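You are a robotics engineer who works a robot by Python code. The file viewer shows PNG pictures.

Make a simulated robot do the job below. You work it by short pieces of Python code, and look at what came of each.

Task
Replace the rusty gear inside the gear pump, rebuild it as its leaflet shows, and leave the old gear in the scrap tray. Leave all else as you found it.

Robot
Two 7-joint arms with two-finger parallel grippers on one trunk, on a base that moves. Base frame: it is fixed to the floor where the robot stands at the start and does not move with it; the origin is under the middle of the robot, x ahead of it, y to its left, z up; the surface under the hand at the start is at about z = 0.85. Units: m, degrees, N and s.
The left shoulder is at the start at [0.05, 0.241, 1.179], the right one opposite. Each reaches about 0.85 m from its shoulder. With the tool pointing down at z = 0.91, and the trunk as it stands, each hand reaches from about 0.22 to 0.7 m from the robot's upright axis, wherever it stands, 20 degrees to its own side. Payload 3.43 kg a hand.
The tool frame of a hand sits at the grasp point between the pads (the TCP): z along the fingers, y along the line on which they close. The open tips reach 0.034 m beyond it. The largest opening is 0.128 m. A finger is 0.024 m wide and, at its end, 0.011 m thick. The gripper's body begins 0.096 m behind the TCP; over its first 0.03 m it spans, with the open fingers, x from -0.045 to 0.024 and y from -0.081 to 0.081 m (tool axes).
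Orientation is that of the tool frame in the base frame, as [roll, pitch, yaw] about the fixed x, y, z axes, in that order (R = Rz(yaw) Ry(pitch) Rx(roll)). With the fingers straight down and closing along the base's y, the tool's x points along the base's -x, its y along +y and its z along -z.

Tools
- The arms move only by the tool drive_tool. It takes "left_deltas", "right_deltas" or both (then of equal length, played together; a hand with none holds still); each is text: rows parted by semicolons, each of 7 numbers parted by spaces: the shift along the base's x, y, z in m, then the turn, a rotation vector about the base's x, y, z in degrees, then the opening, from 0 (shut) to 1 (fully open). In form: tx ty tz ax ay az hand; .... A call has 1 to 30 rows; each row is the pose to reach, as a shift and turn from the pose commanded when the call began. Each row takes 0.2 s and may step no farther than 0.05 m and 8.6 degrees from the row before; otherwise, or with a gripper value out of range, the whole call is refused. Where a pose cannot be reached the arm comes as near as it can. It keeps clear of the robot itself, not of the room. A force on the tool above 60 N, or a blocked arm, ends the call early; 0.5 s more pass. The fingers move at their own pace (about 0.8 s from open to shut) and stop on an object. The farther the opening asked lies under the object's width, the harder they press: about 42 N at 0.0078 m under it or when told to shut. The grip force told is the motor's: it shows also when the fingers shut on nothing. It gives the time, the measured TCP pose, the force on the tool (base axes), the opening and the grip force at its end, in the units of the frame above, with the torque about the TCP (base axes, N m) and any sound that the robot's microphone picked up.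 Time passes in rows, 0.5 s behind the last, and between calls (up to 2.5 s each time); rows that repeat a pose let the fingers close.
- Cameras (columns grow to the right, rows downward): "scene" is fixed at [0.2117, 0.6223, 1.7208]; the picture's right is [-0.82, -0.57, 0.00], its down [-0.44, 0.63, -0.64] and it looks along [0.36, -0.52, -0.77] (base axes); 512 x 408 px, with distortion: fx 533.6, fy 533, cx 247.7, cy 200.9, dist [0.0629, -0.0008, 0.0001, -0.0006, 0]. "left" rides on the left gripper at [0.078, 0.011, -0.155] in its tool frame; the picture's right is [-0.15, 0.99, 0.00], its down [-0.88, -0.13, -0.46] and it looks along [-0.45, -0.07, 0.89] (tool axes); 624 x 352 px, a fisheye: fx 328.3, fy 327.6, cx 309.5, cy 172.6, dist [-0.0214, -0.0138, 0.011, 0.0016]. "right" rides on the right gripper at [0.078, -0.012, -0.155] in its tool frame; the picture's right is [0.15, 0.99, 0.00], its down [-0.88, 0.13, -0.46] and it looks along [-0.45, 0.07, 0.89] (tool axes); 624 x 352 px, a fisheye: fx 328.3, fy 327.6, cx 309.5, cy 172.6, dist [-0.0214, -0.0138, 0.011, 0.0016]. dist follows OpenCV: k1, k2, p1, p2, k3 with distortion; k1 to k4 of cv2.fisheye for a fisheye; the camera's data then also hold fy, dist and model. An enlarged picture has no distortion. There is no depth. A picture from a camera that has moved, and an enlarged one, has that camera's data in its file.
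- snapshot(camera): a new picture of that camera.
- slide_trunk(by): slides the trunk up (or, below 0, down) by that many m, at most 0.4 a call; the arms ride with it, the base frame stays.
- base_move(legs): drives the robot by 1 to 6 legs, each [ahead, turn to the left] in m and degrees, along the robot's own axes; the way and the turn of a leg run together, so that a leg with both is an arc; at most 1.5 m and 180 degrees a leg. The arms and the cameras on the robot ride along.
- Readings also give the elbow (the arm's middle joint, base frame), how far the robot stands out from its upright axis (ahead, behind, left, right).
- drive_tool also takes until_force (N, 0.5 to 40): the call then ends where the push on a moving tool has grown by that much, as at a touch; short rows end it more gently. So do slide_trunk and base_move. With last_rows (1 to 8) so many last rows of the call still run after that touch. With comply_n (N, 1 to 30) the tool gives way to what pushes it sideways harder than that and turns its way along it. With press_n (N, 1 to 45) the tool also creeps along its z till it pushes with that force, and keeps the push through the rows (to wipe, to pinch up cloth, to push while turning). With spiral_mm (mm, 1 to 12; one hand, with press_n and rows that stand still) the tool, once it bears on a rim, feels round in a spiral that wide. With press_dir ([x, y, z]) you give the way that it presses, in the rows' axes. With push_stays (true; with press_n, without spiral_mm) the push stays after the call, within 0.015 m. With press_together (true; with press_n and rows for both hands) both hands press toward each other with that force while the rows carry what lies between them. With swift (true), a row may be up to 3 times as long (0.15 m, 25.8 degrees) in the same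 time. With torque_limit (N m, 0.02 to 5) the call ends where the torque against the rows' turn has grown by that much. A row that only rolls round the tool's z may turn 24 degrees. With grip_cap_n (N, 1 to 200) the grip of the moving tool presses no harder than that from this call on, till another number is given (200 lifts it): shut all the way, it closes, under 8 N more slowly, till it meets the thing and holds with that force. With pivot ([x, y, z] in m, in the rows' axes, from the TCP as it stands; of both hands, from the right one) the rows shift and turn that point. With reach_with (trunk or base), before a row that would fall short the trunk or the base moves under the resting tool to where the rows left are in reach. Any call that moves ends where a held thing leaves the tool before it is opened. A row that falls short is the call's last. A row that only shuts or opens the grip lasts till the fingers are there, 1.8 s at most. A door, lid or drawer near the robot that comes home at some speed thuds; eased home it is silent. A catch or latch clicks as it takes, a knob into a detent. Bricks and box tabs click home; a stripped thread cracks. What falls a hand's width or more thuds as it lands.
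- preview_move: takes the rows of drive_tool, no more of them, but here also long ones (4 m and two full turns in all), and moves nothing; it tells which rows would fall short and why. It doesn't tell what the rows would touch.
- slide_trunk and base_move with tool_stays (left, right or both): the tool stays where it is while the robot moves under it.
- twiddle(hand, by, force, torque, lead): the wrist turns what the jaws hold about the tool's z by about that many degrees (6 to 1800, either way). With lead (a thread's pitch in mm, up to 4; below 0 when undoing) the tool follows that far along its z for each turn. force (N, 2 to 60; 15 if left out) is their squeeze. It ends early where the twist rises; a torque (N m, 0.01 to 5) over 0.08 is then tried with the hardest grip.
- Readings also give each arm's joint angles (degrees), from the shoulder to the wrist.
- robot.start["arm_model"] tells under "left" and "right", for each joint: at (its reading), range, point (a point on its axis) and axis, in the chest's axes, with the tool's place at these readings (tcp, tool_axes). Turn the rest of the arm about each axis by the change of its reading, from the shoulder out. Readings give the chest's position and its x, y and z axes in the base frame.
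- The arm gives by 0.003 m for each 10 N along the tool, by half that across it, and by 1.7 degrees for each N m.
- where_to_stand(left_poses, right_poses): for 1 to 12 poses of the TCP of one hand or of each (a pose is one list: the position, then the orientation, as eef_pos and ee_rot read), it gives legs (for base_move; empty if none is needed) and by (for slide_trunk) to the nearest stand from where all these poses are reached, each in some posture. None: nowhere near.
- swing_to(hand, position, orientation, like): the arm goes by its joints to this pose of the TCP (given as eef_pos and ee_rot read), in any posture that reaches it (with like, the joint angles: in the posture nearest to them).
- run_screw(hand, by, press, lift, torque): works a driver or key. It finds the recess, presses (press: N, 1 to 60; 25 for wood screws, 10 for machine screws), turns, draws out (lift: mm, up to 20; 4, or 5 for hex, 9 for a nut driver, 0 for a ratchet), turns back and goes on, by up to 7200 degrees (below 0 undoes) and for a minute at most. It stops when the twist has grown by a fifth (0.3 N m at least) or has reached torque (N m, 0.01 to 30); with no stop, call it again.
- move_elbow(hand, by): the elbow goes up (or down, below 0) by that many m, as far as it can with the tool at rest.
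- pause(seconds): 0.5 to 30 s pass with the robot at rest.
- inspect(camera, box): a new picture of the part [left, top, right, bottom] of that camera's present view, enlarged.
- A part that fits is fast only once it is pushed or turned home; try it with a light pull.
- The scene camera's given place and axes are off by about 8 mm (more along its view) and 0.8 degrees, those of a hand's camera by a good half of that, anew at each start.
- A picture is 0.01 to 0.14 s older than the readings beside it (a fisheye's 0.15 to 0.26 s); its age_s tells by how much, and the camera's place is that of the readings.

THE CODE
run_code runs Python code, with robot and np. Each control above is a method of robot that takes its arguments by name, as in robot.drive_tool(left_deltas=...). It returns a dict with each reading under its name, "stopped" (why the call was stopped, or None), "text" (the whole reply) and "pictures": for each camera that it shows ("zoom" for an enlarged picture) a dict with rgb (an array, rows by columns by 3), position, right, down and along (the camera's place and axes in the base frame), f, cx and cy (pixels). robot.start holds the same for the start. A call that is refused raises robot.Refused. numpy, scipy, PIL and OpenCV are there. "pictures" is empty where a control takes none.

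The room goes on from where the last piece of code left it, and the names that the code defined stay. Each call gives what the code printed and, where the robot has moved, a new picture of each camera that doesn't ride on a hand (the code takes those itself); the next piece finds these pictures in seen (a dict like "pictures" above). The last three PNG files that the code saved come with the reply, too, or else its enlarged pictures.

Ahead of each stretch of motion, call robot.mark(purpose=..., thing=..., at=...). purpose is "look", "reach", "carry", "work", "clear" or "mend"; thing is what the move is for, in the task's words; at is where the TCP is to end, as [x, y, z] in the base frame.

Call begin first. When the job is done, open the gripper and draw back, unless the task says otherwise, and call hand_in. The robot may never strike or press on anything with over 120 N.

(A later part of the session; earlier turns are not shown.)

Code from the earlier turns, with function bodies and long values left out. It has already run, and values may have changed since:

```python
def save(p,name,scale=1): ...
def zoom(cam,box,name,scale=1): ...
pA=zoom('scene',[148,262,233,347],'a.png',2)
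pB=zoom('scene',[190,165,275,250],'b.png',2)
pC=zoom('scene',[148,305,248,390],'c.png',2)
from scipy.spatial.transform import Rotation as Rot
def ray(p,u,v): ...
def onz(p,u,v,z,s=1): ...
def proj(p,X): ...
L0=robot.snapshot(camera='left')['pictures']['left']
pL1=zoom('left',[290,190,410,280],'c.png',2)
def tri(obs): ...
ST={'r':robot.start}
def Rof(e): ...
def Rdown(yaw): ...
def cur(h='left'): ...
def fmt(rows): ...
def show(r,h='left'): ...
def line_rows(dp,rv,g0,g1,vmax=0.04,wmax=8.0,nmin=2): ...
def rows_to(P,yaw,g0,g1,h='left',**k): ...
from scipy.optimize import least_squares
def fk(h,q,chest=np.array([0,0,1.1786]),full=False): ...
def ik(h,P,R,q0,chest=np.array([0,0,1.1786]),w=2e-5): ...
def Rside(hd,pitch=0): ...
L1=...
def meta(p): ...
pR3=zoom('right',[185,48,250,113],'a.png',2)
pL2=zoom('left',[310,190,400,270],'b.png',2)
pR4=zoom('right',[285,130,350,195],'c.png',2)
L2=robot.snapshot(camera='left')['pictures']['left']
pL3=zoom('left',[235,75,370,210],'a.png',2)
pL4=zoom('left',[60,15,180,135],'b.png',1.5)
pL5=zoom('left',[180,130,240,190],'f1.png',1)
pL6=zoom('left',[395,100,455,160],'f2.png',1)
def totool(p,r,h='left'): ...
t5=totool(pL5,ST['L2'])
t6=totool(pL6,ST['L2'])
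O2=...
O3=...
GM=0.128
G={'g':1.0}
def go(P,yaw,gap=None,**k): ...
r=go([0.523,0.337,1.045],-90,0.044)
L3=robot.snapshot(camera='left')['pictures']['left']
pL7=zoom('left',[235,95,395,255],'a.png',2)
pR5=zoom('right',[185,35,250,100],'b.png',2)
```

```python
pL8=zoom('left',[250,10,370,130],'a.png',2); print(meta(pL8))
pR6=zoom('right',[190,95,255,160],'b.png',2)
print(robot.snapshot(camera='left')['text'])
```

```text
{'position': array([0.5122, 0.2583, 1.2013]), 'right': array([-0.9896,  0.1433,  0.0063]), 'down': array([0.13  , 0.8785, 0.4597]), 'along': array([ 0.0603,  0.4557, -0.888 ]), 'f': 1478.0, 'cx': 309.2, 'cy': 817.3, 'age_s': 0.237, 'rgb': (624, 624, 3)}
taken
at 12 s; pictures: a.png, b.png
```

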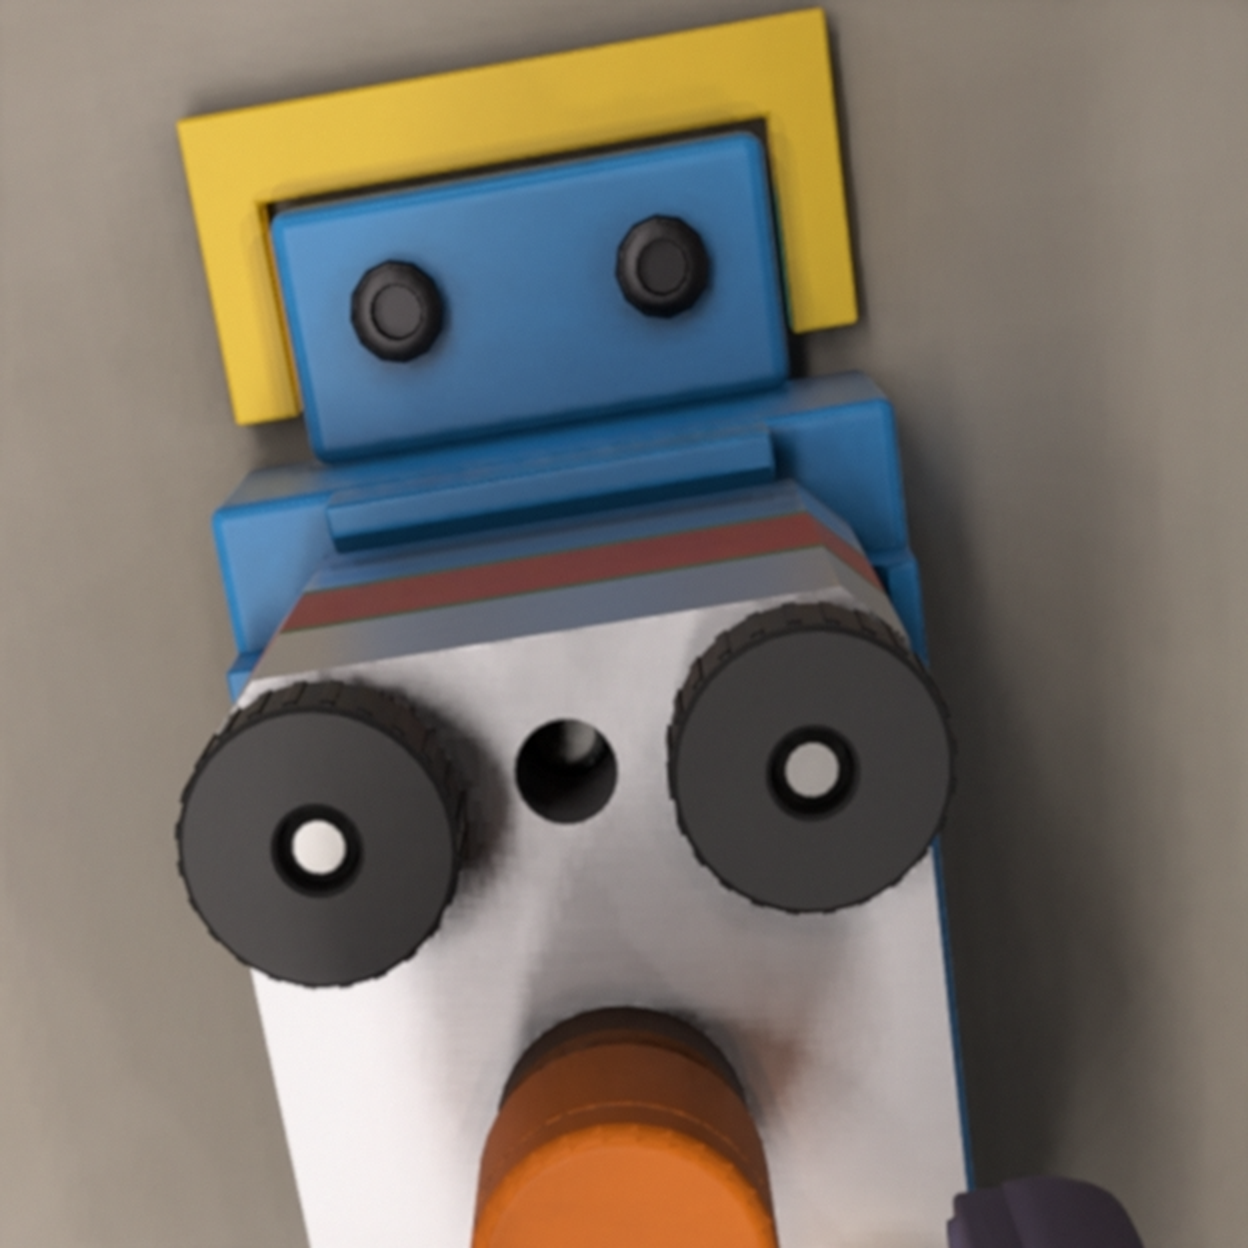

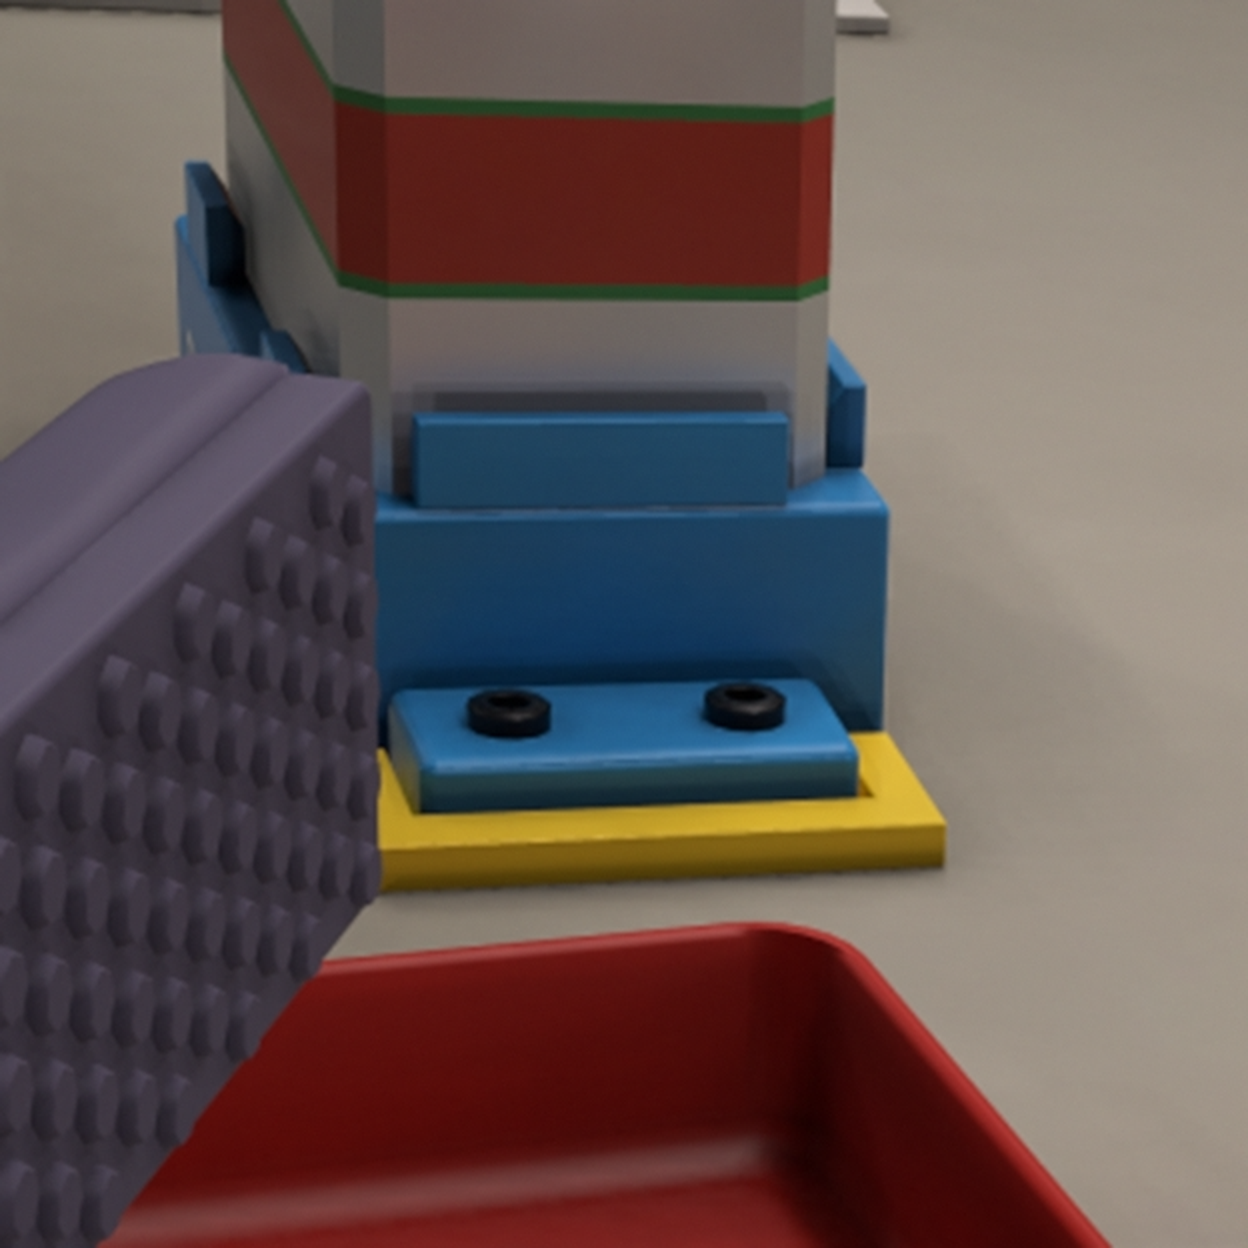

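```python
def camT(p):
    R=np.c_[p['right'],p['down'],p['along']]; u,_,vt=np.linalg.svd(R); T=np.eye(4);T[:3,:3]=u@vt;T[:3,3]=p['position'];return T
def se3(x):
    T=np.eye(4);T[:3,:3]=Rot.from_rotvec(x[3:6]).as_matrix();T[:3,3]=x[:3];return T
def unse3(T): return np.r_[T[:3,3],Rot.from_matrix(T[:3,:3]).as_rotvec()]
def readT(r,h='left'):
    T=np.eye(4);T[:3,:3]=Rof(r[h+'_ee_rot']).as_matrix();T[:3,3]=r[h+'_eef_pos'];return T
def pj(p,T,X):
    x=T[:3,:3].T@(X-T[:3,3]); return np.array([p['cx']+p['f']*x[0]/x[2],p['cy']+p['f']*x[1]/x[2]])
OBS=[]
def add(cam,p,s,**pts):
    for k,(u,v) in pts.items(): OBS.append((cam,p,k,np.array([(u+.5)/s-.5,(v+.5)/s-.5])))
add('S',pA,2,A=(576,110),B=(763,227),C=(218,527),D=(410,657),cap=(545,237),y1=(530,477),y2=(364,371),d1=(675,209),d2=(323,630),s3=(873,370))
add('S',pC,2,s1=(260,640),s2=(132,548))
add('S',pB,2,hb=(313,600),h1=(627,249),h2=(731,132),gt=(481,297))
add('R',pR3,2,cap=(642,266),d1=(691,636))
add('R',pR6,2,s3=(509,701),s4=(744,694),yf=(944,825))
add('R',pR4,2,gt=(641,408),hb=(361,490),h1=(833,993),h2=(1052,1222))
add('L',pL1,2,s1=(1040,505),s2=(1043,621),s3=(232,600),s4=(253,711),yf=(162,773),yn=(110,503))
add('L',pL2,2,**O2)
add('L',pL3,2,**O3,d1=(322,514),d2=(911,982))
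add('L',pL4,2,gt=(634,757),hb=(1017,920),h1=(501,549),h2=(293,398))
add('L',pL7,2,cap=(584,304),y1=(783,463),y2=(465,512),C=(494,767),D=(838,720),d2=(661,684))
add('L',pL8,2,A=(319,847),B=(812,769),d1=(567,771),s3=(662,265),s4=(398,310),yf=(177,124),yn=(822,8))
READ=[(L0,robot.start),(L1,ST['L1']),(L2,ST['L2']),(L3,ST['L3'])]
# finger corners: (camera, picture, left picture giving the hand pose, sx, sy, gap, uv)
FO=[('L',pL5,pL5,1,-1,.1281,(318,200)),('L',pL5,pL5,-1,-1,.1281,(392,435)),('L',pL6,pL6,1,1,.1281,(197,225)),('L',pL6,pL6,-1,1,.1281,(194,474)),
    ('L',pL7,pL7,1,-1,.0441,(301/2-.25,319/2-.25)),('L',pL7,pL7,1,1,.0441,(857/2-.25,241/2-.25)),
    ('R',pR5,pL7,1,1,.0441,(471/2-.25,269/2-.25)),('R',pR5,pL7,1,-1,.0441,(884/2-.25,310/2-.25))]
M0=np.linalg.inv(readT(ST['L2']))@camT(L2)
def solve(verbose=True):
    global CAL,PT
    names=sorted({o[2] for o in OBS})
    X0=[]
    for n in names:
        X0.append(tri([(p,uv[0],uv[1],1) for c,p,k,uv in OBS if k==n])[0])
    def unpack(x): return dict(L=se3(x[0:6]),R=se3(x[6:12]),S=se3(x[12:18]),M=M0@se3(x[18:24]),fw=x[24],fd=x[25],fz=x[26]),dict(zip(names,x[27:].reshape(-1,3)))
    def f(x,parts=False):
        C,P=unpack(x); r1=[];r2=[];r3=[]
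        for c,p,k,uv in OBS: r1.append((pj(p,camT(p)@C[c],P[k])-uv)/0.8)
        for c,p,pl,sx,sy,g,uv in FO:
            T=camT(pl)@np.linalg.inv(C['M']); X=(T@np.array([sx*(.012+C['fw']),sy*(g/2+C['fd']),.034+C['fz'],1]))[:3]
            r2.append((pj(p,camT(p)@C[c],X)-np.array(uv))/1.2)
        for p,r in READ:
            d=unse3(np.linalg.inv(readT(r))@camT(p)@np.linalg.inv(C['M'])); r3.append(d/np.array([.0006]*3+[.002]*3))
        pr=np.r_[x[0:3]/.004,x[3:6]/.008,x[6:9]/.004,x[9:12]/.008,x[12:15]/.01,x[15:18]/.015,x[24]/.0005,x[25]/.0007,x[26]/.0005]
        if parts: return r1,r2,r3
        return np.r_[np.ravel(r1),np.ravel(r2),np.ravel(r3),pr]
    s=least_squares(f,np.r_[np.zeros(27),np.ravel(X0)],x_scale=1e-3,loss='soft_l1',f_scale=2)
    CAL,PT=unpack(s.x); r1,r2,r3=f(s.x,True)
    sd=np.sqrt(np.diag(np.linalg.inv(s.jac.T@s.jac)))
    if verbose:
        print('rms px',np.sqrt(np.mean(np.square(r1)))*.8,'big',[(o[0],o[2],np.round(r*.8,1)) for o,r in zip(OBS,r1) if np.abs(r).max()>2])
        print('fingers',np.round(np.array(r2)*1.2,1).tolist()); print('read',np.round(r3,1)[-6:])
        for i,k in enumerate('LRS'): print(k,s.x[6*i:6*i+3]*1e3,np.degrees(s.x[6*i+3:6*i+6]),'sd',sd[6*i:6*i+3]*1e3)
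        print('Mrep',CAL['M'][:3,3],'Mtrue',(CAL['M']@CAL['L'])[:3,3],s.x[24:27]*1e3)
        for i,n in enumerate(names): print(n,PT[n],np.round(sd[27+3*i:30+3*i]*1e3,2))
solve()
```

```text
rms px 1.0018158343470103 big [('S', 'd1', array([-0.3,  1.6])), ('R', 'd1', array([ 1.7, -0.8])), ('L', 's1', array([2.2, 1.5])), ('L', 's2', array([2.3, 1.4])), ('L', 's4', array([0.5, 1.7])), ('L', 'yf', array([ 3.3, -0.7])), ('L', 'y1', array([-2.6, -1.3])), ('L', 's2', array([-1.9, -0.6])), ('L', 'B', array([1.4, 2.3])), ('L', 'A', array([2.5, 1.9])), ('L', 's4', array([1.2, 1.9])), ('L', 'y1', array([-0. ,  2.2])), ('L', 'C', array([-1.9,  0.8])), ('L', 'A', array([ 0.1, -1.8])), ('L', 'd1', array([ 0.2, -2.4])), ('L', 's3', array([ 0.5, -1.6])), ('L', 's4', array([-0.2, -1.9]))]
fingers [[-0.3, 3.4], [-0.1, -0.0], [-2.0, -3.3], [1.0, 0.3], [-0.3, 0.6], [-0.4, -0.4], [-1.1, 0.6], [-3.5, -0.1]]
read [[ 0.7  0.4  0.4 -0.6  0.5  1.7]
 [ 0.5  1.   1.4 -0.6  0.2  1.2]
 [ 1.2  0.1 -1.2 -0.7 -0.6  0.4]
 [-1.  -0.2 -0.8 -0.   0.2  1.9]]
L [-1.9993 -2.1932 -1.1172] [-0.3742  0.0506  0.3243] sd [0.4036 0.4222 0.7495]
R [  1.0972   3.7116 -13.0176] [-0.2932  0.1638  0.8857] sd [2.1546 2.5382 2.4644]
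S [-7.8694  4.3098  2.0892] [-0.8575 -0.0628  0.5172] sd [2.267  1.6889 2.0509]
Mrep [ 0.0773  0.0118 -0.1562] Mtrue [ 0.08    0.0102 -0.1562] [-0.3015  1.0671 -0.0896]
A [0.5427 0.3048 0.9669] [0.25 0.28 0.75]
B [0.5037 0.3049 0.9666] [0.25 0.26 0.72]
C [0.5428 0.3969 0.967 ] [0.28 0.22 0.76]
D [0.5038 0.397  0.9668] [0.22 0.2  0.75]
cap [0.5232 0.3354 0.9888] [0.22 0.23 0.66]
d1 [0.523  0.3048 0.9523] [0.23 0.31 0.69]
d2 [0.5232 0.397  0.953 ] [0.24 0.24 0.79]
gt [0.6272 0.1    0.9008] [0.58 0.8  1.01]
h1 [0.6274 0.0476 0.8638] [0.63 0.96 1.13]
h2 [0.6272 0.0074 0.8642] [0.67 1.09 1.18]
hb [0.628  0.1605 0.8634] [0.52 0.67 0.96]
s1 [0.5093 0.4283 0.8633] [0.64 0.34 1.31]
s2 [0.5373 0.4282 0.8631] [0.72 0.36 1.35]
s3 [0.5085 0.2732 0.8626] [0.29 0.37 0.83]
s4 [0.5366 0.2733 0.8624] [0.3  0.4  0.85]
y1 [0.5062 0.3635 0.97  ] [0.22 0.22 0.74]
y2 [0.54   0.3636 0.97  ] [0.24 0.22 0.74]
yf [0.5569 0.2531 0.8526] [0.34 0.43 0.87]
yn [0.4887 0.2526 0.8528] [0.33 0.39 0.89]
at 12 s; pictures: none, as the robot has not moved
```

```python
def fixp(p,c):
    T=camT(p)@CAL[c]; q=dict(p); q['position']=T[:3,3];q['right']=T[:3,0];q['down']=T[:3,1];q['along']=T[:3,2]; return q
def tcpT(p=None):
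    if p is None: p=robot.snapshot(camera='left')['pictures']['left']
    return camT(p)@np.linalg.inv(CAL['M'])
def pe(T): 
    e=Rot.from_matrix(T[:3,:3]).as_euler('xyz',degrees=True); e[0]=e[0]%360
    return np.round(T[:3,3],4).tolist(),np.round(e,2).tolist()
for p,r in READ: print(pe(tcpT(p)),r['left_eef_pos'],r['left_ee_rot'])
def ony(p,u,v,y,s=2):
    o,d=ray(p,(u+.5)/s-.5,(v+.5)/s-.5); return o+d*(y-o[1])/d[1]
q=fixp(pR3,'R')
print('cap',ony(q,537,350,.3354),ony(q,747,370,.3354),'bottom',ony(q,642,469,.3354-.012))
print('shaft',ony(q,593,480,.3354),ony(q,695,490,.3354))
print('seal right',ony(q,737,560,.3354),'front top',ony(q,660,538,.3354-.010),'front bottom',ony(q,660,596,.3354-.0105))
print('nut A',ony(q,763,560,.3048),ony(q,958,570,.3048),'top',ony(q,861,515,.3048),'body bottom',ony(q,860,627,.3048-.011),'hub',ony(q,799,635,.3048),ony(q,918,640,.3048),ony(q,858,653,.3048-.007))
print('yellow',ony(q,389,440,.3635),ony(q,533,450,.3635),ony(q,460,436,.3635-.0085))
for v in (652,845,860,1030,1045): print(ony(q,497,v,.293))
q8=fixp(pL8,'L'); print('cover edge',onz(q8,262,677,.9526,2),onz(q8,841,587,.9526,2),onz(q8,310,1240,.9526,2))
q7=fixp(pL7,'L'); print(onz(q7,845,10,.9526,2),onz(q7,660,764,.9526,2),onz(q7,400,640,.9526,2))
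print('nut dia',onz(q8,667,775,.968,2),onz(q8,956,765,.968,2),'hole',onz(q8,767,773,.968,2),onz(q8,858,770,.968,2))
print('table',tri([(fixp(pR6,'R'),944,867,2),(fixp(pA,'S'),1024,370,2)]), ony(fixp(pR6,'R'),944,867,.2531))
```

```text
([0.2016, 0.3135, 1.1947], [179.93, -0.05, 179.91]) [0.202, 0.3133, 1.1949] [180.0, 0.0, -179.9]
([0.2718, 0.3142, 1.1952], [179.93, -0.02, 179.97]) [0.2721, 0.3136, 1.1961] [180.0, 0.0, -179.9]
([0.4704, 0.3158, 1.1106], [179.92, -0.03, -130.25]) [0.4709, 0.3163, 1.1099] [180.0, -0.1, -130.2]
([0.5228, 0.3363, 1.0454], [179.59, 0.27, -89.91]) [0.5227, 0.3357, 1.0449] [179.6, 0.3, -89.7]
cap [0.5105 0.3354 0.9783] [0.5353 0.3354 0.9775] bottom [0.5205 0.3234 0.9674]
shaft [0.5169 0.3354 0.9635] [0.5291 0.3354 0.963 ]
seal right [0.5342 0.3354 0.9548] front top [0.523  0.3254 0.959 ] front bottom [0.5229 0.3249 0.9523]
nut A [0.531  0.3048 0.9613] [0.5542 0.3048 0.9611] top [0.5425 0.3048 0.967 ] body bottom [0.54   0.2938 0.9564] hub [0.5353 0.3048 0.9527] [0.5496 0.3048 0.9527] [0.5408 0.2978 0.9524]
yellow [0.4971 0.3635 0.9616] [0.5145 0.3635 0.9614] [0.5044 0.355  0.9642]
[0.4986 0.293  0.9521]
[0.4982 0.293  0.9299]
[0.4981 0.293  0.9282]
[0.4977 0.293  0.9079]
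[0.4977 0.293  0.906 ]
cover edge [0.5464 0.294  0.9526] [0.4991 0.2941 0.9526] [0.552  0.3419 0.9526]
[0.4938 0.3215 0.9526] [0.5245 0.408  0.9526] [0.5521 0.3867 0.9526]
nut dia [0.5149 0.3035 0.968 ] [0.4927 0.3061 0.968 ] hole [0.5073 0.3045 0.968 ] [0.5003 0.3053 0.968 ]
table (array([0.5238, 0.2409, 0.8433]), [0.03096, 0.03096]) [0.5571 0.2531 0.8469]
at 12 s; pictures: none, as the robot has not moved
```

```python
def cur(h='left'):
    if h=='left':
        T=tcpT(); return T[:3,3].copy(),Rot.from_matrix(T[:3,:3])
    r=ST['r']; return np.array(r[h+'_eef_pos'],float),Rof(r[h+'_ee_rot'])
def show(r,h='left'):
    ST['r']=r
    snd=[l for l in r['text'].split('\n') if not any(l.startswith(k) for k in ('clock','left_','right_','trunk travel','robot x','stands out','chest '))]
    print('t',r['clock'],'tcp',*pe(tcpT()),'F',r[h+'_wrist_force'],'T',r[h+'_wrist_torque'],'gap',r[h+'_finger_gap'],'grip',r[h+'_grip_force'],'| stop:',r['stopped'],'|',' / '.join(snd)[:500])
    return r
def grip(gap,cap=None,n=1):
    g=gap/GM; k={} if cap is None else dict(grip_cap_n=cap)
    r=show(robot.drive_tool(left_deltas=fmt([[0,0,0,0,0,0,g]]*n),**k)); G['g']=g; return r
def rel(d,rv=(0,0,0),gap=None,**k):
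    g1=G['g'] if gap is None else gap/GM
    kk={x:k.pop(x) for x in ('vmax','wmax','nmin') if x in k}
    hold=k.pop('hold',0)
    rows=line_rows(d,rv,G['g'],g1,**kk); rows+=[rows[-1]]*hold
    r=show(robot.drive_tool(left_deltas=fmt(rows),**k)); G['g']=g1; return r
def zl(box,name,s=1.5): return fixp(zoom('left',box,name,s),'L')
def zr(box,name,s=1.5): return fixp(zoom('right',box,name,s),'R')
def zs(box,name,s=1.5): return fixp(zoom('scene',box,name,s),'S')
CX,CY=0.5232,0.3509; SH=np.array([0.5232,0.3354])
r=go([*SH,1.007],-90,0.036,vmax=0.015)
r=grip(0,25,2)
print(r['text'])
a=zl([255,100,375,220],'a.png'); b=zr([185,35,250,100],'b.png')
```

```text
t 13.3 tcp [0.5242, 0.3354, 1.0054] [180.35, -0.1, -89.98] F [-0.3, 0.6, 0.5] T [0.02, 0.0, 0.02] gap 0.0404 grip 0.1 | stop: None | left joints allow a turn about the tool's z of: [120.0, -220.0]
t 14.5 tcp [0.524, 0.3353, 1.0053] [180.35, -0.08, -89.99] F [1.0, -0.1, -0.2] T [-0.03, -0.02, -0.01] gap 0.0233 grip 25.0 | stop: None | left joints allow a turn about the tool's z of: [120.0, -220.0]
clock: 14.5
left_eef_pos: [0.5231, 0.3354, 1.0066]
left_ee_rot: [-179.5, -0.1, -89.8]
left_wrist_force: [1.0, -0.1, -0.2]
left_mean force: [-0.08, 0.33, -0.31]
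left_wrist_torque: [-0.03, -0.02, -0.01]
left_finger_gap: 0.0233
left_grip_force: 25.0
left_joint angles: [102.7, 62.7, -94.8, 101.6, -83.3, 94.7, -50.9]
left_elbow: [0.2777, 0.5087, 1.2132]
right_eef_pos: [0.4903, -0.1215, 1.0]
right_ee_rot: [-162.7, -89.7, 48.0]
right_wrist_force: [0.1, -0.4, -0.4]
right_mean force: [-0.04, -0.09, 0.09]
right_wrist_torque: [-0.01, 0.03, 0.02]
right_finger_gap: 0.1281
right_grip_force: 0.0
right_joint angles: [17.5, 69.5, -44.6, 120.3, -5.0, 23.4, -117.4]
right_elbow: [0.1706, -0.5269, 1.0661]
left joints allow a turn about the tool's z of: [120.0, -220.0]
trunk travel left (down, up): [-0.35, 0.051]
robot x, y, heading: [0.0718, -0.0006, 0.1]
stands out: [0.517, 0.28, 0.571, 0.597]
chest position: [0.0698, -0.0007, 1.1785]
chest axes: [[1.0, 0.0, 0.0], [0.0, 1.0, 0.0], [0.0, 0.0, 1.0]]
at 15 s; pictures: scene, a.png, b.png
```

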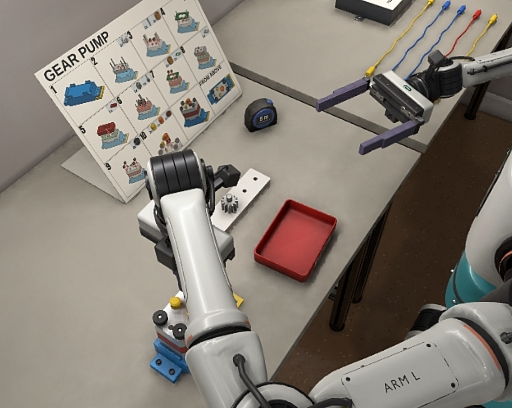

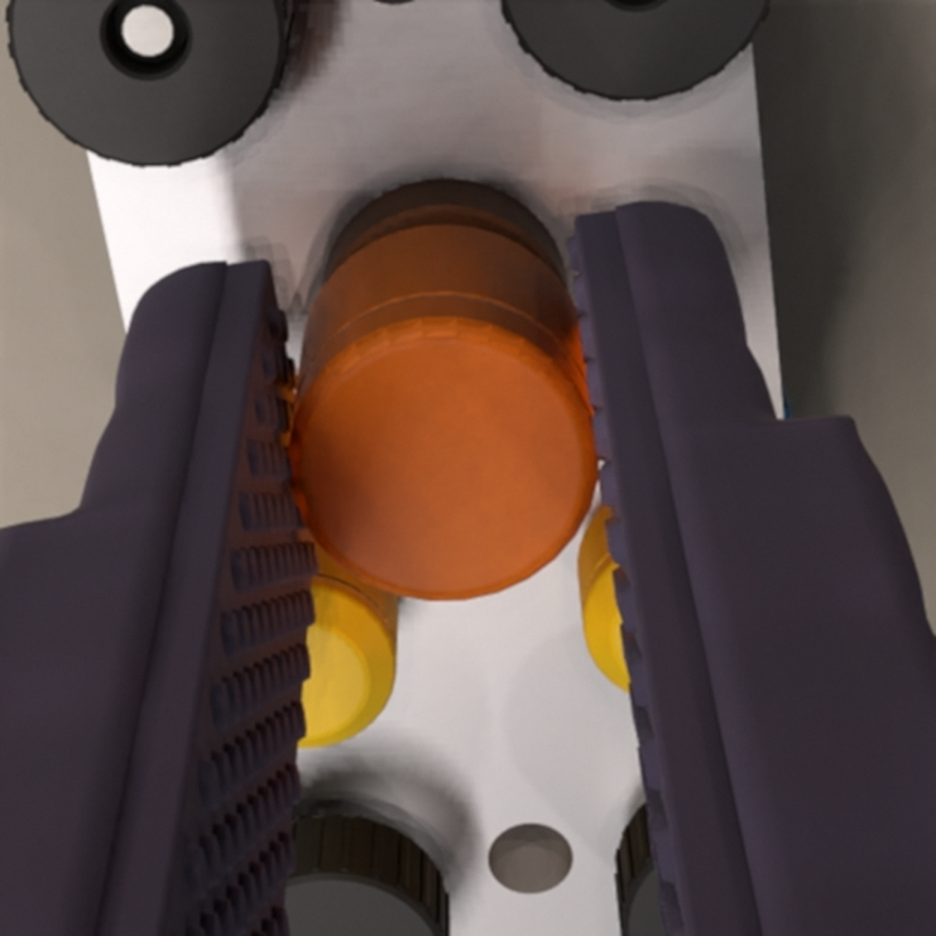

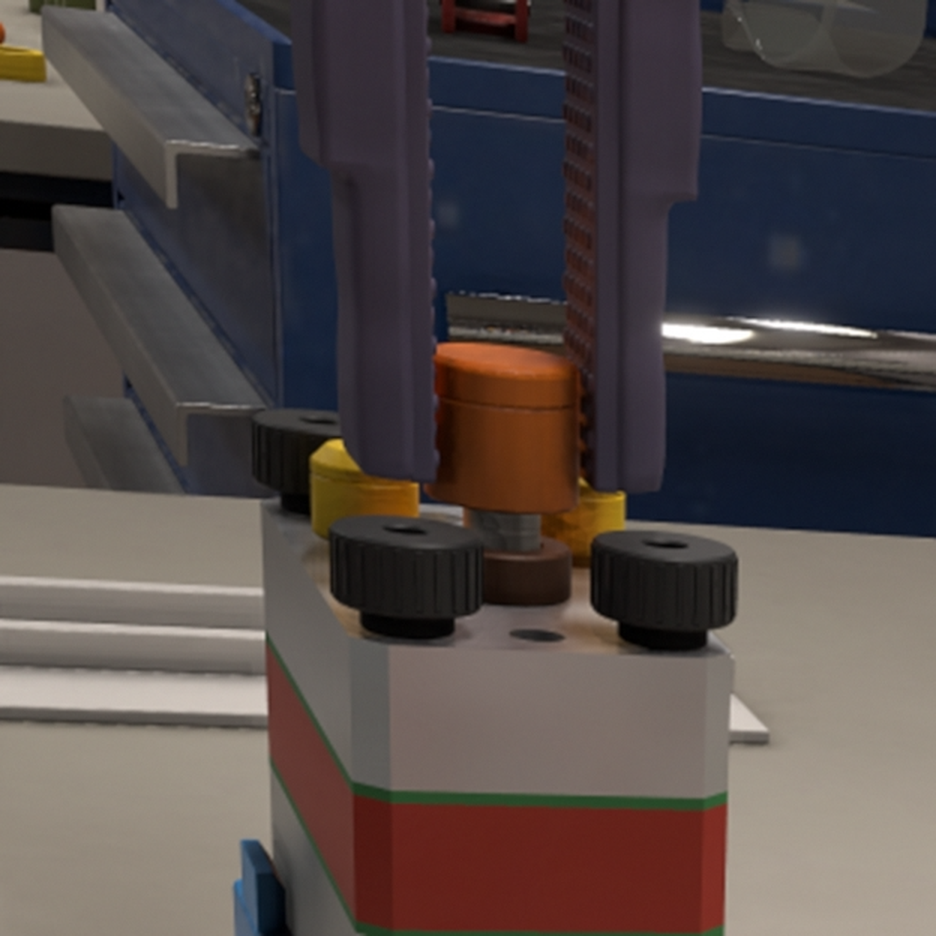

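```python
print(onz(a,445,462,.9888,1.5))
CMD={'R':Rof([180.41,-0.17,-89.89])}
GR={'cap':tcpT()}
robot.mark(purpose='work',thing='orange shaft cap',at=[*SH,1.035])
r=rel([0,0,0.008],nmin=6,until_force=9)
b=zr([185,45,250,110],'b.png')
```

```text
[0.524  0.3356 0.9888]
t 16.1 tcp [0.5234, 0.3347, 1.0129] [180.49, -0.18, -89.92] F [-0.3, -1.5, -1.6] T [0.03, 0.01, 0.0] gap 0.0232 grip 24.8 | stop: None | left joints allow a turn about the tool's z of: [120.0, -220.0]
at 16 s; pictures: scene, b.png
```

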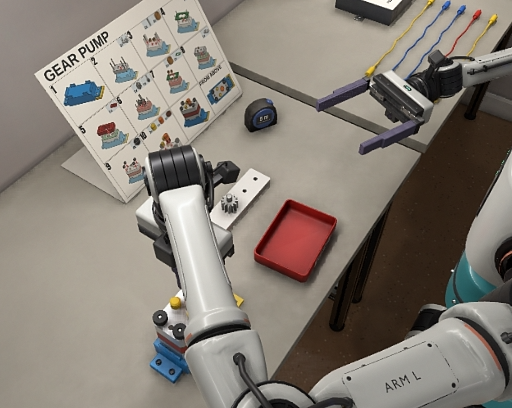

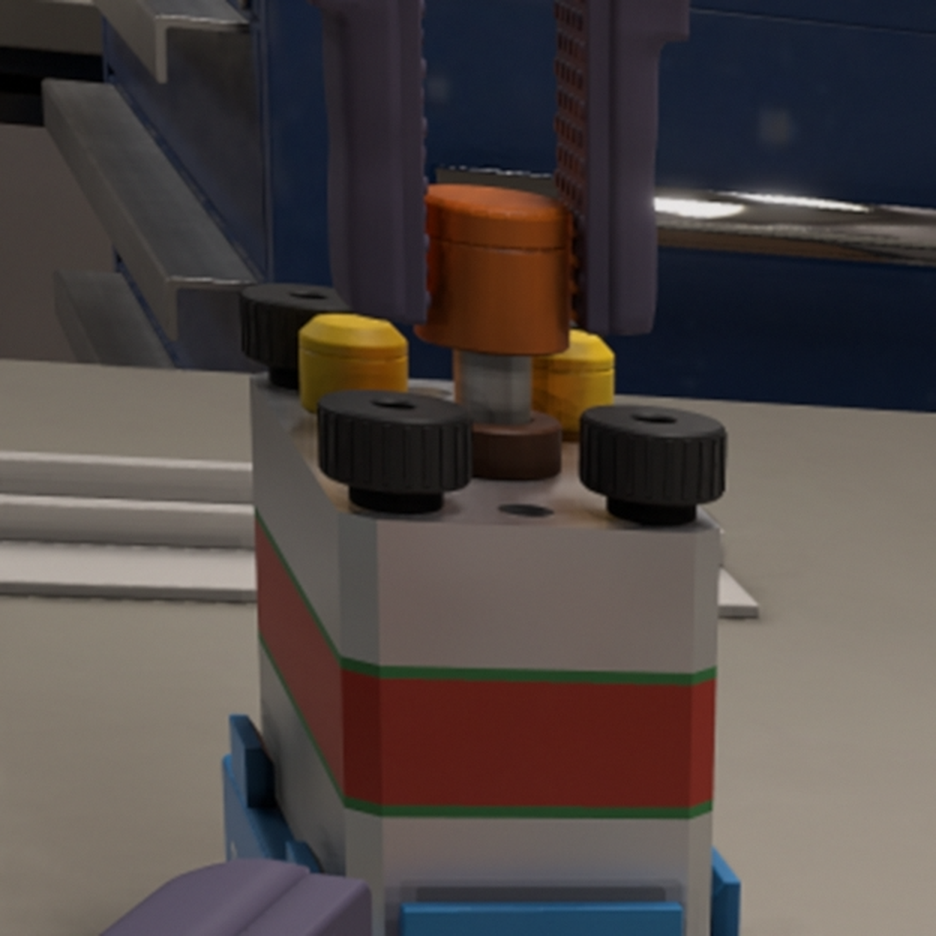

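```python
print(ony(b,492,353,.3234,1.5),ony(b,620,334,.3234,1.5),ony(b,380,665,.293,1.5))
r=rel([0,0,0.022],nmin=5,until_force=9)
b=zr([185,35,250,100],'b.png'); a=zl([255,80,375,200],'a.png')
```

```text
[0.5211 0.3234 0.9729] [0.5413 0.3234 0.977 ] [0.4983 0.293  0.9307]
t 17.6 tcp [0.5234, 0.3344, 1.0363] [180.38, -0.08, -90.06] F [-0.6, 0.5, -1.1] T [-0.02, 0.02, -0.02] gap 0.0232 grip 25.4 | stop: None | left joints allow a turn about the tool's z of: [120.0, -220.0] / heard: pop
at 18 s; pictures: scene, b.png, a.png
```

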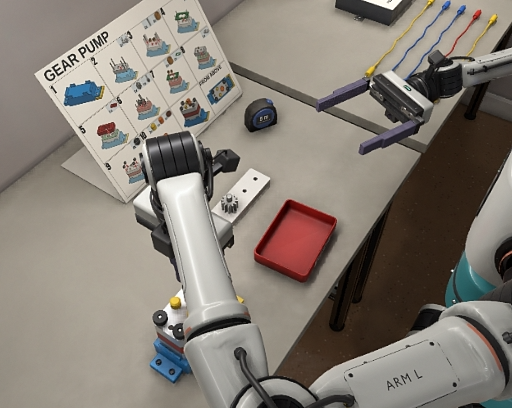

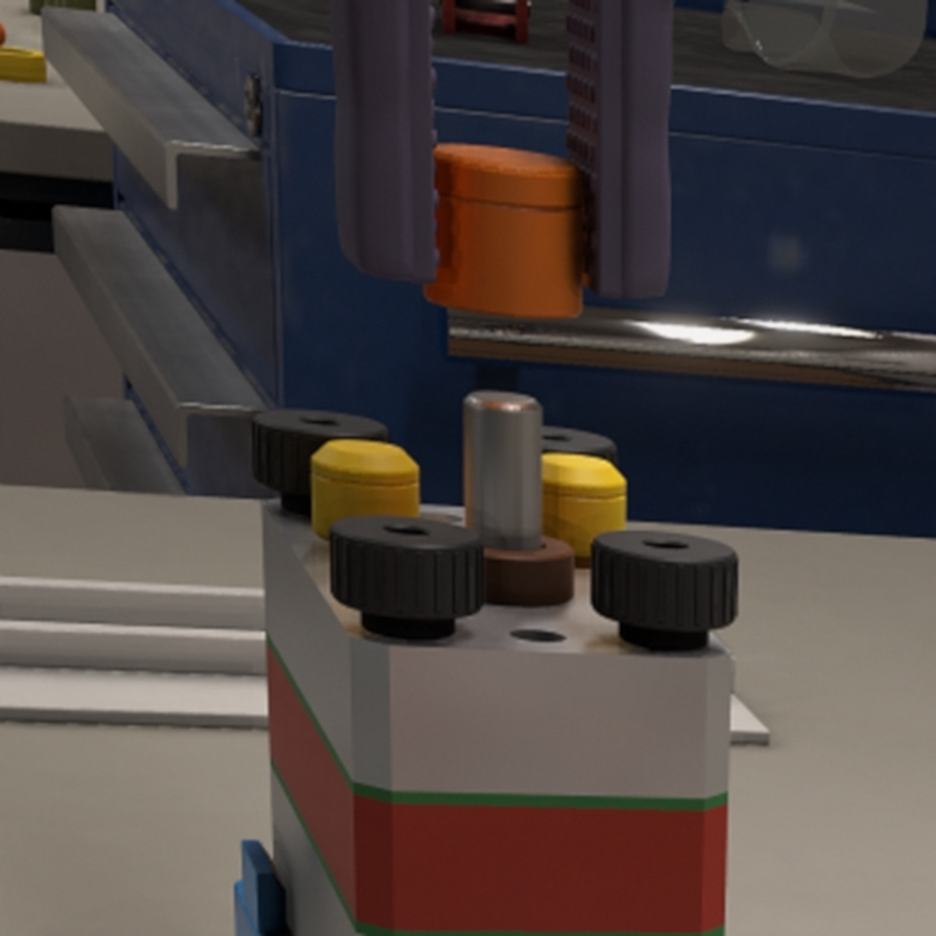

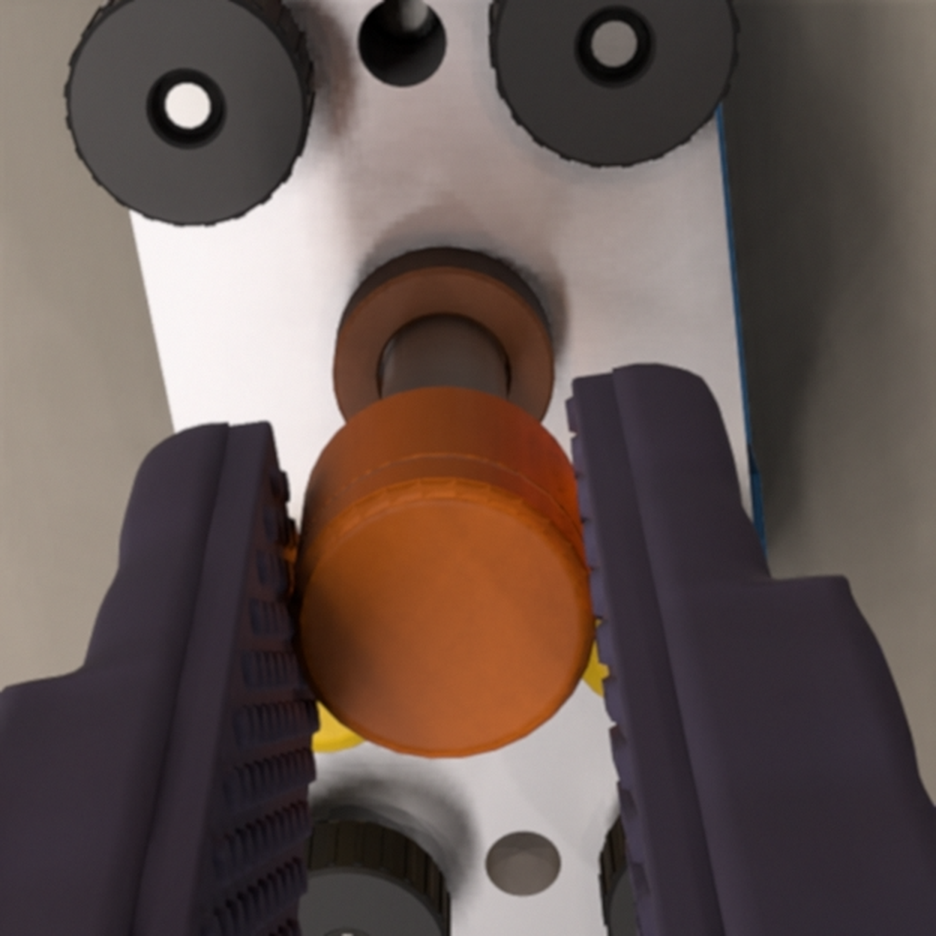

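```python
RT=camT(pR3)@CAL['R']
def fixR(p):
    q=dict(p); q['position']=RT[:3,3];q['right']=RT[:3,0];q['down']=RT[:3,1];q['along']=RT[:3,2]; return q
def zr(box,name,s=1.5): return fixR(zoom('right',box,name,s))
print(camT(b)[:3,3],RT[:3,3]); b=fixR(b)
print('cap bottom',ony(b,505,316,.3234,1.5),'before',ony(b,503,512,.3234,1.5))
print('tip',ony(b,625,296,.3234,1.5),'before',ony(b,620,491,.3234,1.5))
print('shaft top',ony(b,503,398,.3354,1.5),ony(b,464,450,.3354,1.5),ony(b,542,455,.3354,1.5))
print('A',onz(a,187,105,.9668,1.5),'B',onz(a,613,43,.9668,1.5),'d2',onz(a,523,863,.9526,1.5))
print('seal',onz(a,334,370,.959,1.5),onz(a,554,365,.959,1.5),onz(a,379,375,.959,1.5),onz(a,511,370,.959,1.5))
print(ST['r']['left_eef_pos'],ST['r']['left_ee_rot'])
```

```text
[ 0.4108 -0.2697  1.0808] [ 0.4109 -0.2699  1.0808]
cap bottom [0.5224 0.3234 0.9975] before [0.522  0.3234 0.9678]
tip [0.5409 0.3234 1.0018] before [0.5405 0.3234 0.9721]
shaft top [0.5243 0.3354 0.9833] [0.5181 0.3354 0.9749] [0.5305 0.3354 0.9748]
A [0.5426 0.3041 0.9668] B [0.5034 0.3043 0.9668] d2 [0.5235 0.397  0.9526]
seal [0.5343 0.3338 0.959 ] [0.5126 0.3366 0.959 ] [0.53  0.335 0.959] [0.5169 0.3365 0.959 ]
[0.523, 0.3356, 1.0361] [-179.5, -0.1, -89.8]
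at 18 s; pictures: none, as the robot has not moved
```

```python
CMD={'p':np.array([0.5225,0.3348,1.0367]),'R':Rof([180.41,-0.17,-89.89])}
LOG=[]
def meas(r=None):
    r=r or ST['r']; return 0.5*(tcpT()[:3,3]+np.array(r['left_eef_pos']))
def send(poses,**k):
    """poses: list of (P, Rotation, gap) in commanded coordinates"""
    rows=[list(np.array(P)-CMD['p'])+list((R*CMD['R'].inv()).as_rotvec(degrees=True))+[min(1,g/GM)] for P,R,g in poses]
    r=robot.drive_tool(left_deltas=fmt(rows),**k); ST['r']=r
    G['g']=min(1,poses[-1][2]/GM)
    CMD['R']=poses[-1][1]
    m=meas(r)
    if r['stopped'] is None:
        CMD['p']=np.array(poses[-1][0],float); LOG.append((CMD['p'].copy(),m,r['left_wrist_force']))
    else: CMD['p']=None
    rep(r,m); return r
def rep(r,m=None):
    if m is None: m=meas(r)
    snd=[l for l in r['text'].split('\n') if not any(l.startswith(k) for k in ('clock','left_','right_','trunk travel','robot x','stands out','chest ','left joints allow'))]
    e=np.array(r['left_ee_rot']);e[0]%=360
    print('t',r['clock'],'cmd',CMD['p'],'meas',m,np.round(e,1),'F',r.get('left_mean force',r['left_wrist_force']),'T',r['left_wrist_torque'],'gap',r['left_finger_gap'],'grip',r['left_grip_force'],'| stop:',r['stopped'],'|',' / '.join(snd)[:600])
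def path(pts,yaw=-90,gap=None,rad=0.02,vmax=0.035,vend=0.008,acc=0.012,gfrac=(0,1)):
    P=[CMD['p']]+[np.array(p,float) for p in pts]
    dense=[P[0]]
    for i in range(1,len(P)-1):
        a,b,c=P[i-1],P[i],P[i+1]; r_=min(rad,np.linalg.norm(b-a)/2,np.linalg.norm(c-b)/2)
        s=b+(a-b)/np.linalg.norm(a-b)*r_; e=b+(c-b)/np.linalg.norm(c-b)*r_
        for t in np.linspace(0,1,9): dense.append((1-t)**2*s+2*t*(1-t)*b+t*t*e)
    dense.append(P[-1]); dense=np.array(dense)
    S=np.r_[0,np.cumsum(np.linalg.norm(np.diff(dense,axis=0),axis=1))]; L=S[-1]
    R0=CMD['R']; rv=(Rdown(yaw)*R0.inv()).as_rotvec(); ang=np.degrees(np.linalg.norm(rv))
    n=1
    while True:
        i=np.arange(n); v=np.minimum(np.minimum(vend+acc*i,vend+acc*(n-1-i)),vmax)
        if v.sum()>=L and ang*v.max()/v.sum()<=8.3: break
        n+=1
    f=np.cumsum(v)/v.sum(); g0=G['g']*GM; g1=g0 if gap is None else gap
    out=[]
    for k in f:
        p=np.array([np.interp(k*L,S,dense[:,j]) for j in range(3)])
        kg=np.clip((k-gfrac[0])/(gfrac[1]-gfrac[0]),0,1)
        out.append((p,Rot.from_rotvec(rv*k)*R0,g0+(g1-g0)*kg))
    return out
def still(gap,n=1): return [(CMD['p'].copy(),CMD['R'],gap)]*n
robot.mark(purpose='carry',thing='orange shaft cap',at=[0.44,0.21,0.886])
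r=send(path([[0.50,0.255,1.04],[0.44,0.21,0.97],[0.44,0.21,0.893]],rad=0.03))
s=zs([205,235,290,320],'a.png'); b=zr([130,100,260,200],'b.png')
```

```text
t 19.9 cmd [0.44  0.21  0.893] meas [0.4402 0.211  0.8928] [180.2  -0.1 -89.8] F [0.4, -0.3, 0.6] T [-0.01, -0.02, 0.0] gap 0.0232 grip 24.8 | stop: None |
at 20 s; pictures: scene, a.png, b.png
```

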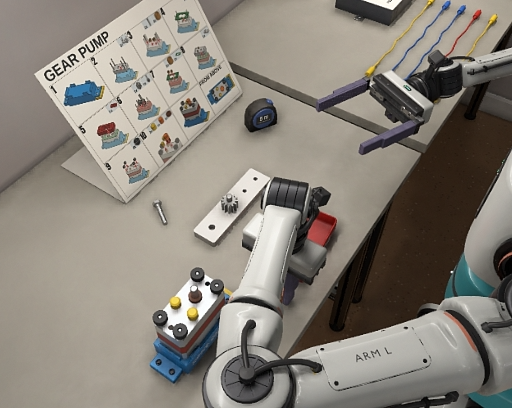

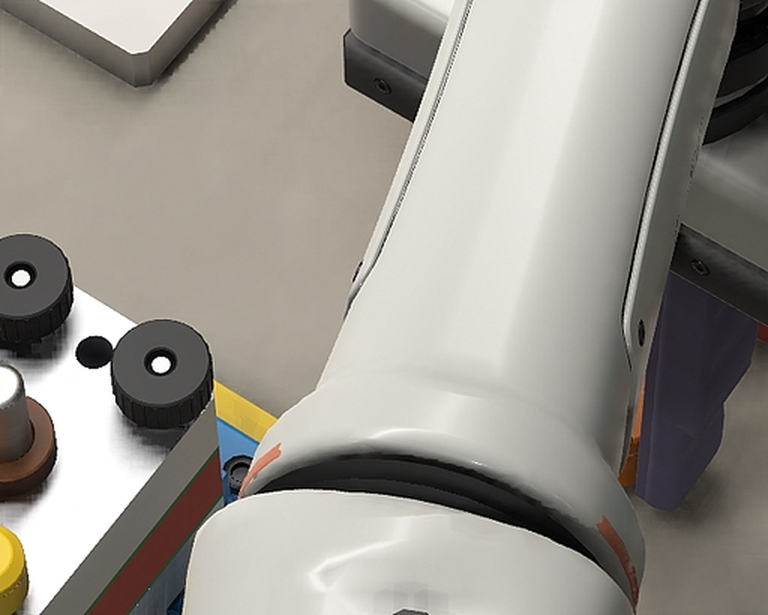

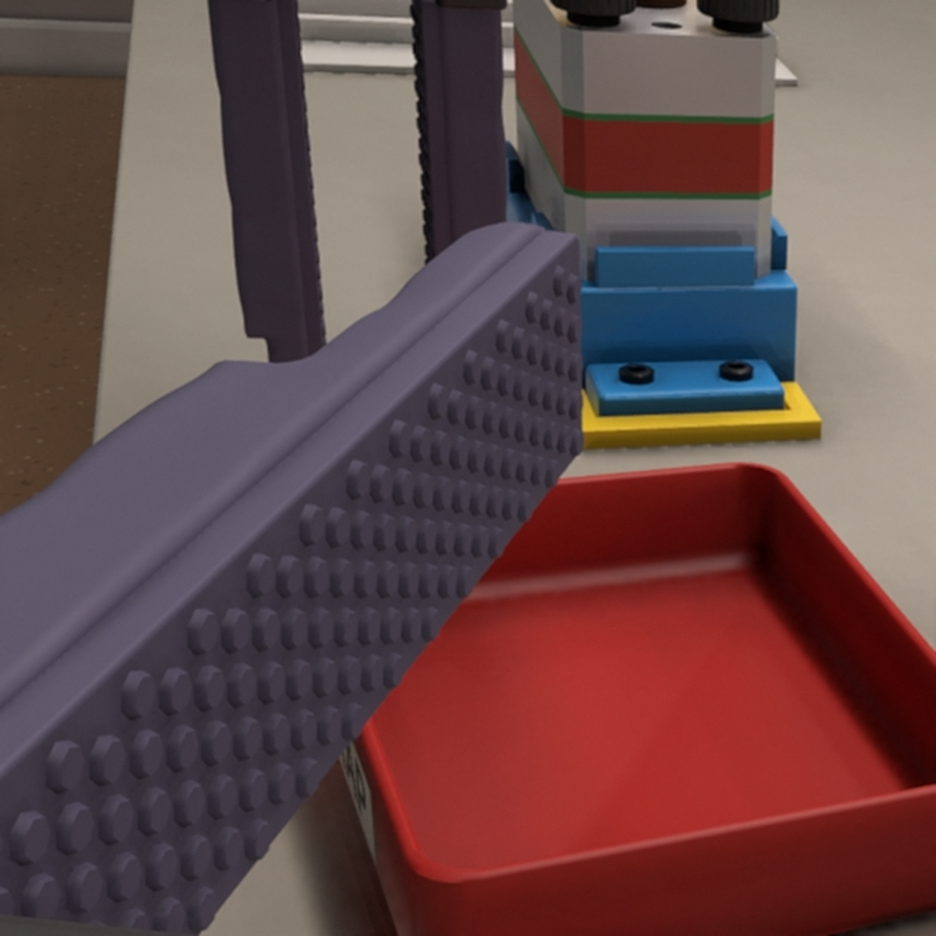

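```python
def vline(z1,step=0.001,gap=None):
    p=CMD['p'];n=max(1,int(np.ceil(abs(z1-p[2])/step-1e-6))); g=G['g']*GM if gap is None else gap
    return [(np.array([p[0],p[1],p[2]+(z1-p[2])*k/n]),CMD['R'],g) for k in range(1,n+1)]
r=send(vline(0.882,0.0012),until_force=2)
print(r['text'][:700])
```

```text
t 21.8 cmd None meas [0.4411 0.2107 0.8884] [180.2  -0.1 -89.8] F [0.5, -0.9, 0.1] T [-0.01, -0.01, 0.0] gap 0.0232 grip 24.3 | stop: stopped in row 7 (left hand): the force on the tool changed by as much as was asked; the commanded pose now lies on the row's line, as far along as the tool got | stopped in row 7 (left hand): the force on the tool changed by as much as was asked; the commanded pose now lies on the row's line, as far along as the tool got
clock: 21.8
left_eef_pos: [0.4408, 0.2106, 0.8884]
left_ee_rot: [-179.8, -0.1, -89.8]
left_wrist_force: [0.5, -0.9, 0.1]
left_wrist_torque: [-0.01, -0.01, 0.0]
left_finger_gap: 0.0232
left_grip_force: 24.3
left_joint angles: [92.1, 54.0, -103.0, 123.3, -95.3, 79.7, -20.3]
left_elbow: [0.3186, 0.4812, 1.1772]
right_eef_pos: [0.4903, -0.1215, 1.0]
right_ee_rot: [-160.7, -89.7, 45.9]
right_wrist_force: [0.4, 0.1, -0.3]
right_wrist_torque: [0.0, -0.01, 0.02]
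right_finger_gap: 0.1281
right_grip_force: 0.0
right_joint angles: [17.9, 69.9, -44.5, 120.8, -4.9, 23.1, -116.9]
right_elbow: [0.169, -0.5294, 1.0656]
left joints allow a turn about the tool's z of: [150.0, -190.0]
trunk travel left (down,
at 22 s; pictures: scene
```

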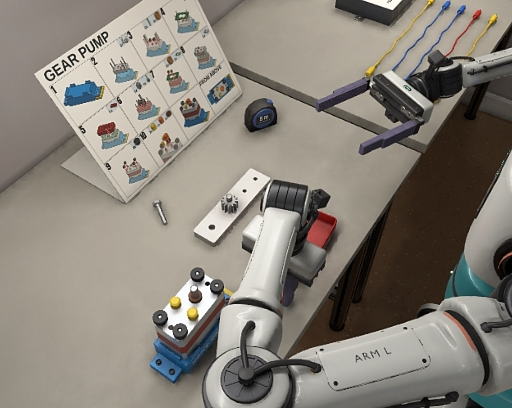

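```python
CMD['p']=np.array([0.44,0.21,0.8888])
p=CMD['p']+[0,0,-0.0007]
r=send([(p,CMD['R'],0)]*3)
a=zl([255,90,375,210],'a.png',1.2)
```

```text
t 22.5 cmd [0.44   0.21   0.8881] meas [0.4411 0.2107 0.8883] [180.2  -0.1 -89.8] F [-0.59, 0.19, 2.42] T [0.01, -0.03, -0.01] gap 0.0232 grip 25.1 | stop: None |
at 23 s; pictures: scene, a.png
```

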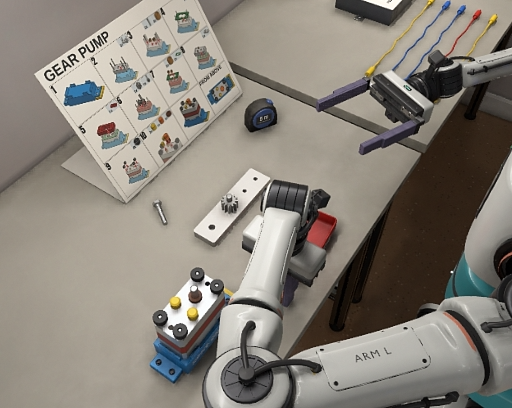

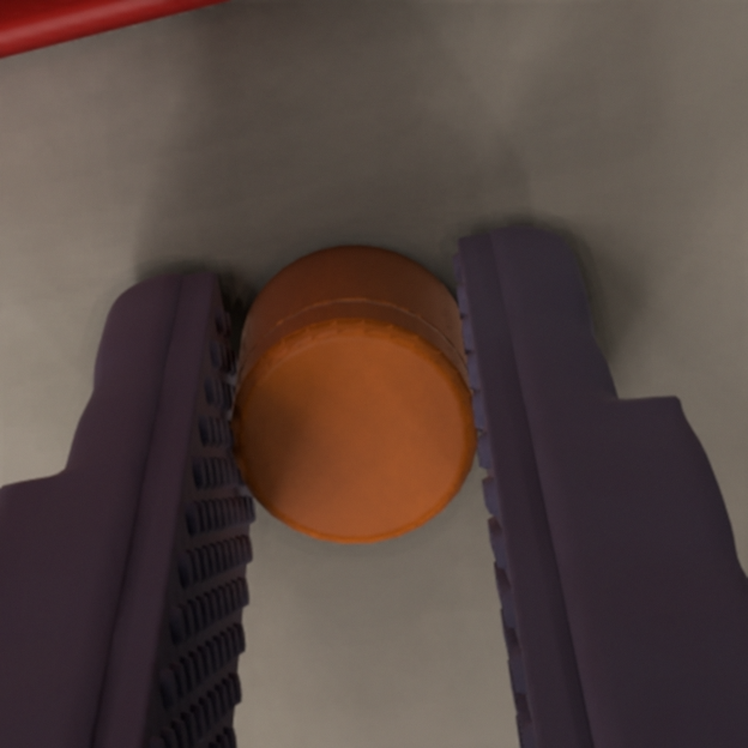

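```python
PARK={'cap':np.array([0.44,0.21,0.8888])}
OFF=np.array([0.001,0.0,-0.0009])
robot.mark(purpose='clear',thing='orange shaft cap',at=[0.44,0.21,0.93])
r=send(still(0.033,1))
robot.mark(purpose='reach',thing='brown seal ring',at=[0.5234,0.3355,0.9875])
r=send(path([[0.44,0.21,0.97],[0.49,0.26,1.035],[0.5224,0.3355,1.035],[0.5224,0.3355,1.005]],rad=0.025,gap=0.031))
a=zl([255,80,375,200],'a.png'); b=zr([185,35,250,100],'b.png',1.2)
```

```text
t 23.3 cmd [0.44   0.21   0.8881] meas [0.4403 0.2108 0.8874] [180.2  -0.1 -89.8] F [-0.08, -0.2, 0.85] T [-0.01, -0.02, 0.01] gap 0.0331 grip 0.0 | stop: None | 
t 25.9 cmd [0.5224 0.3355 1.005 ] meas [0.5225 0.3362 1.0039] [180.    0.  -89.9] F [-0.1, -0.3, 0.3] T [0.0, 0.02, -0.01] gap 0.0311 grip 0.1 | stop: None |
at 26 s; pictures: scene, a.png, b.png
```

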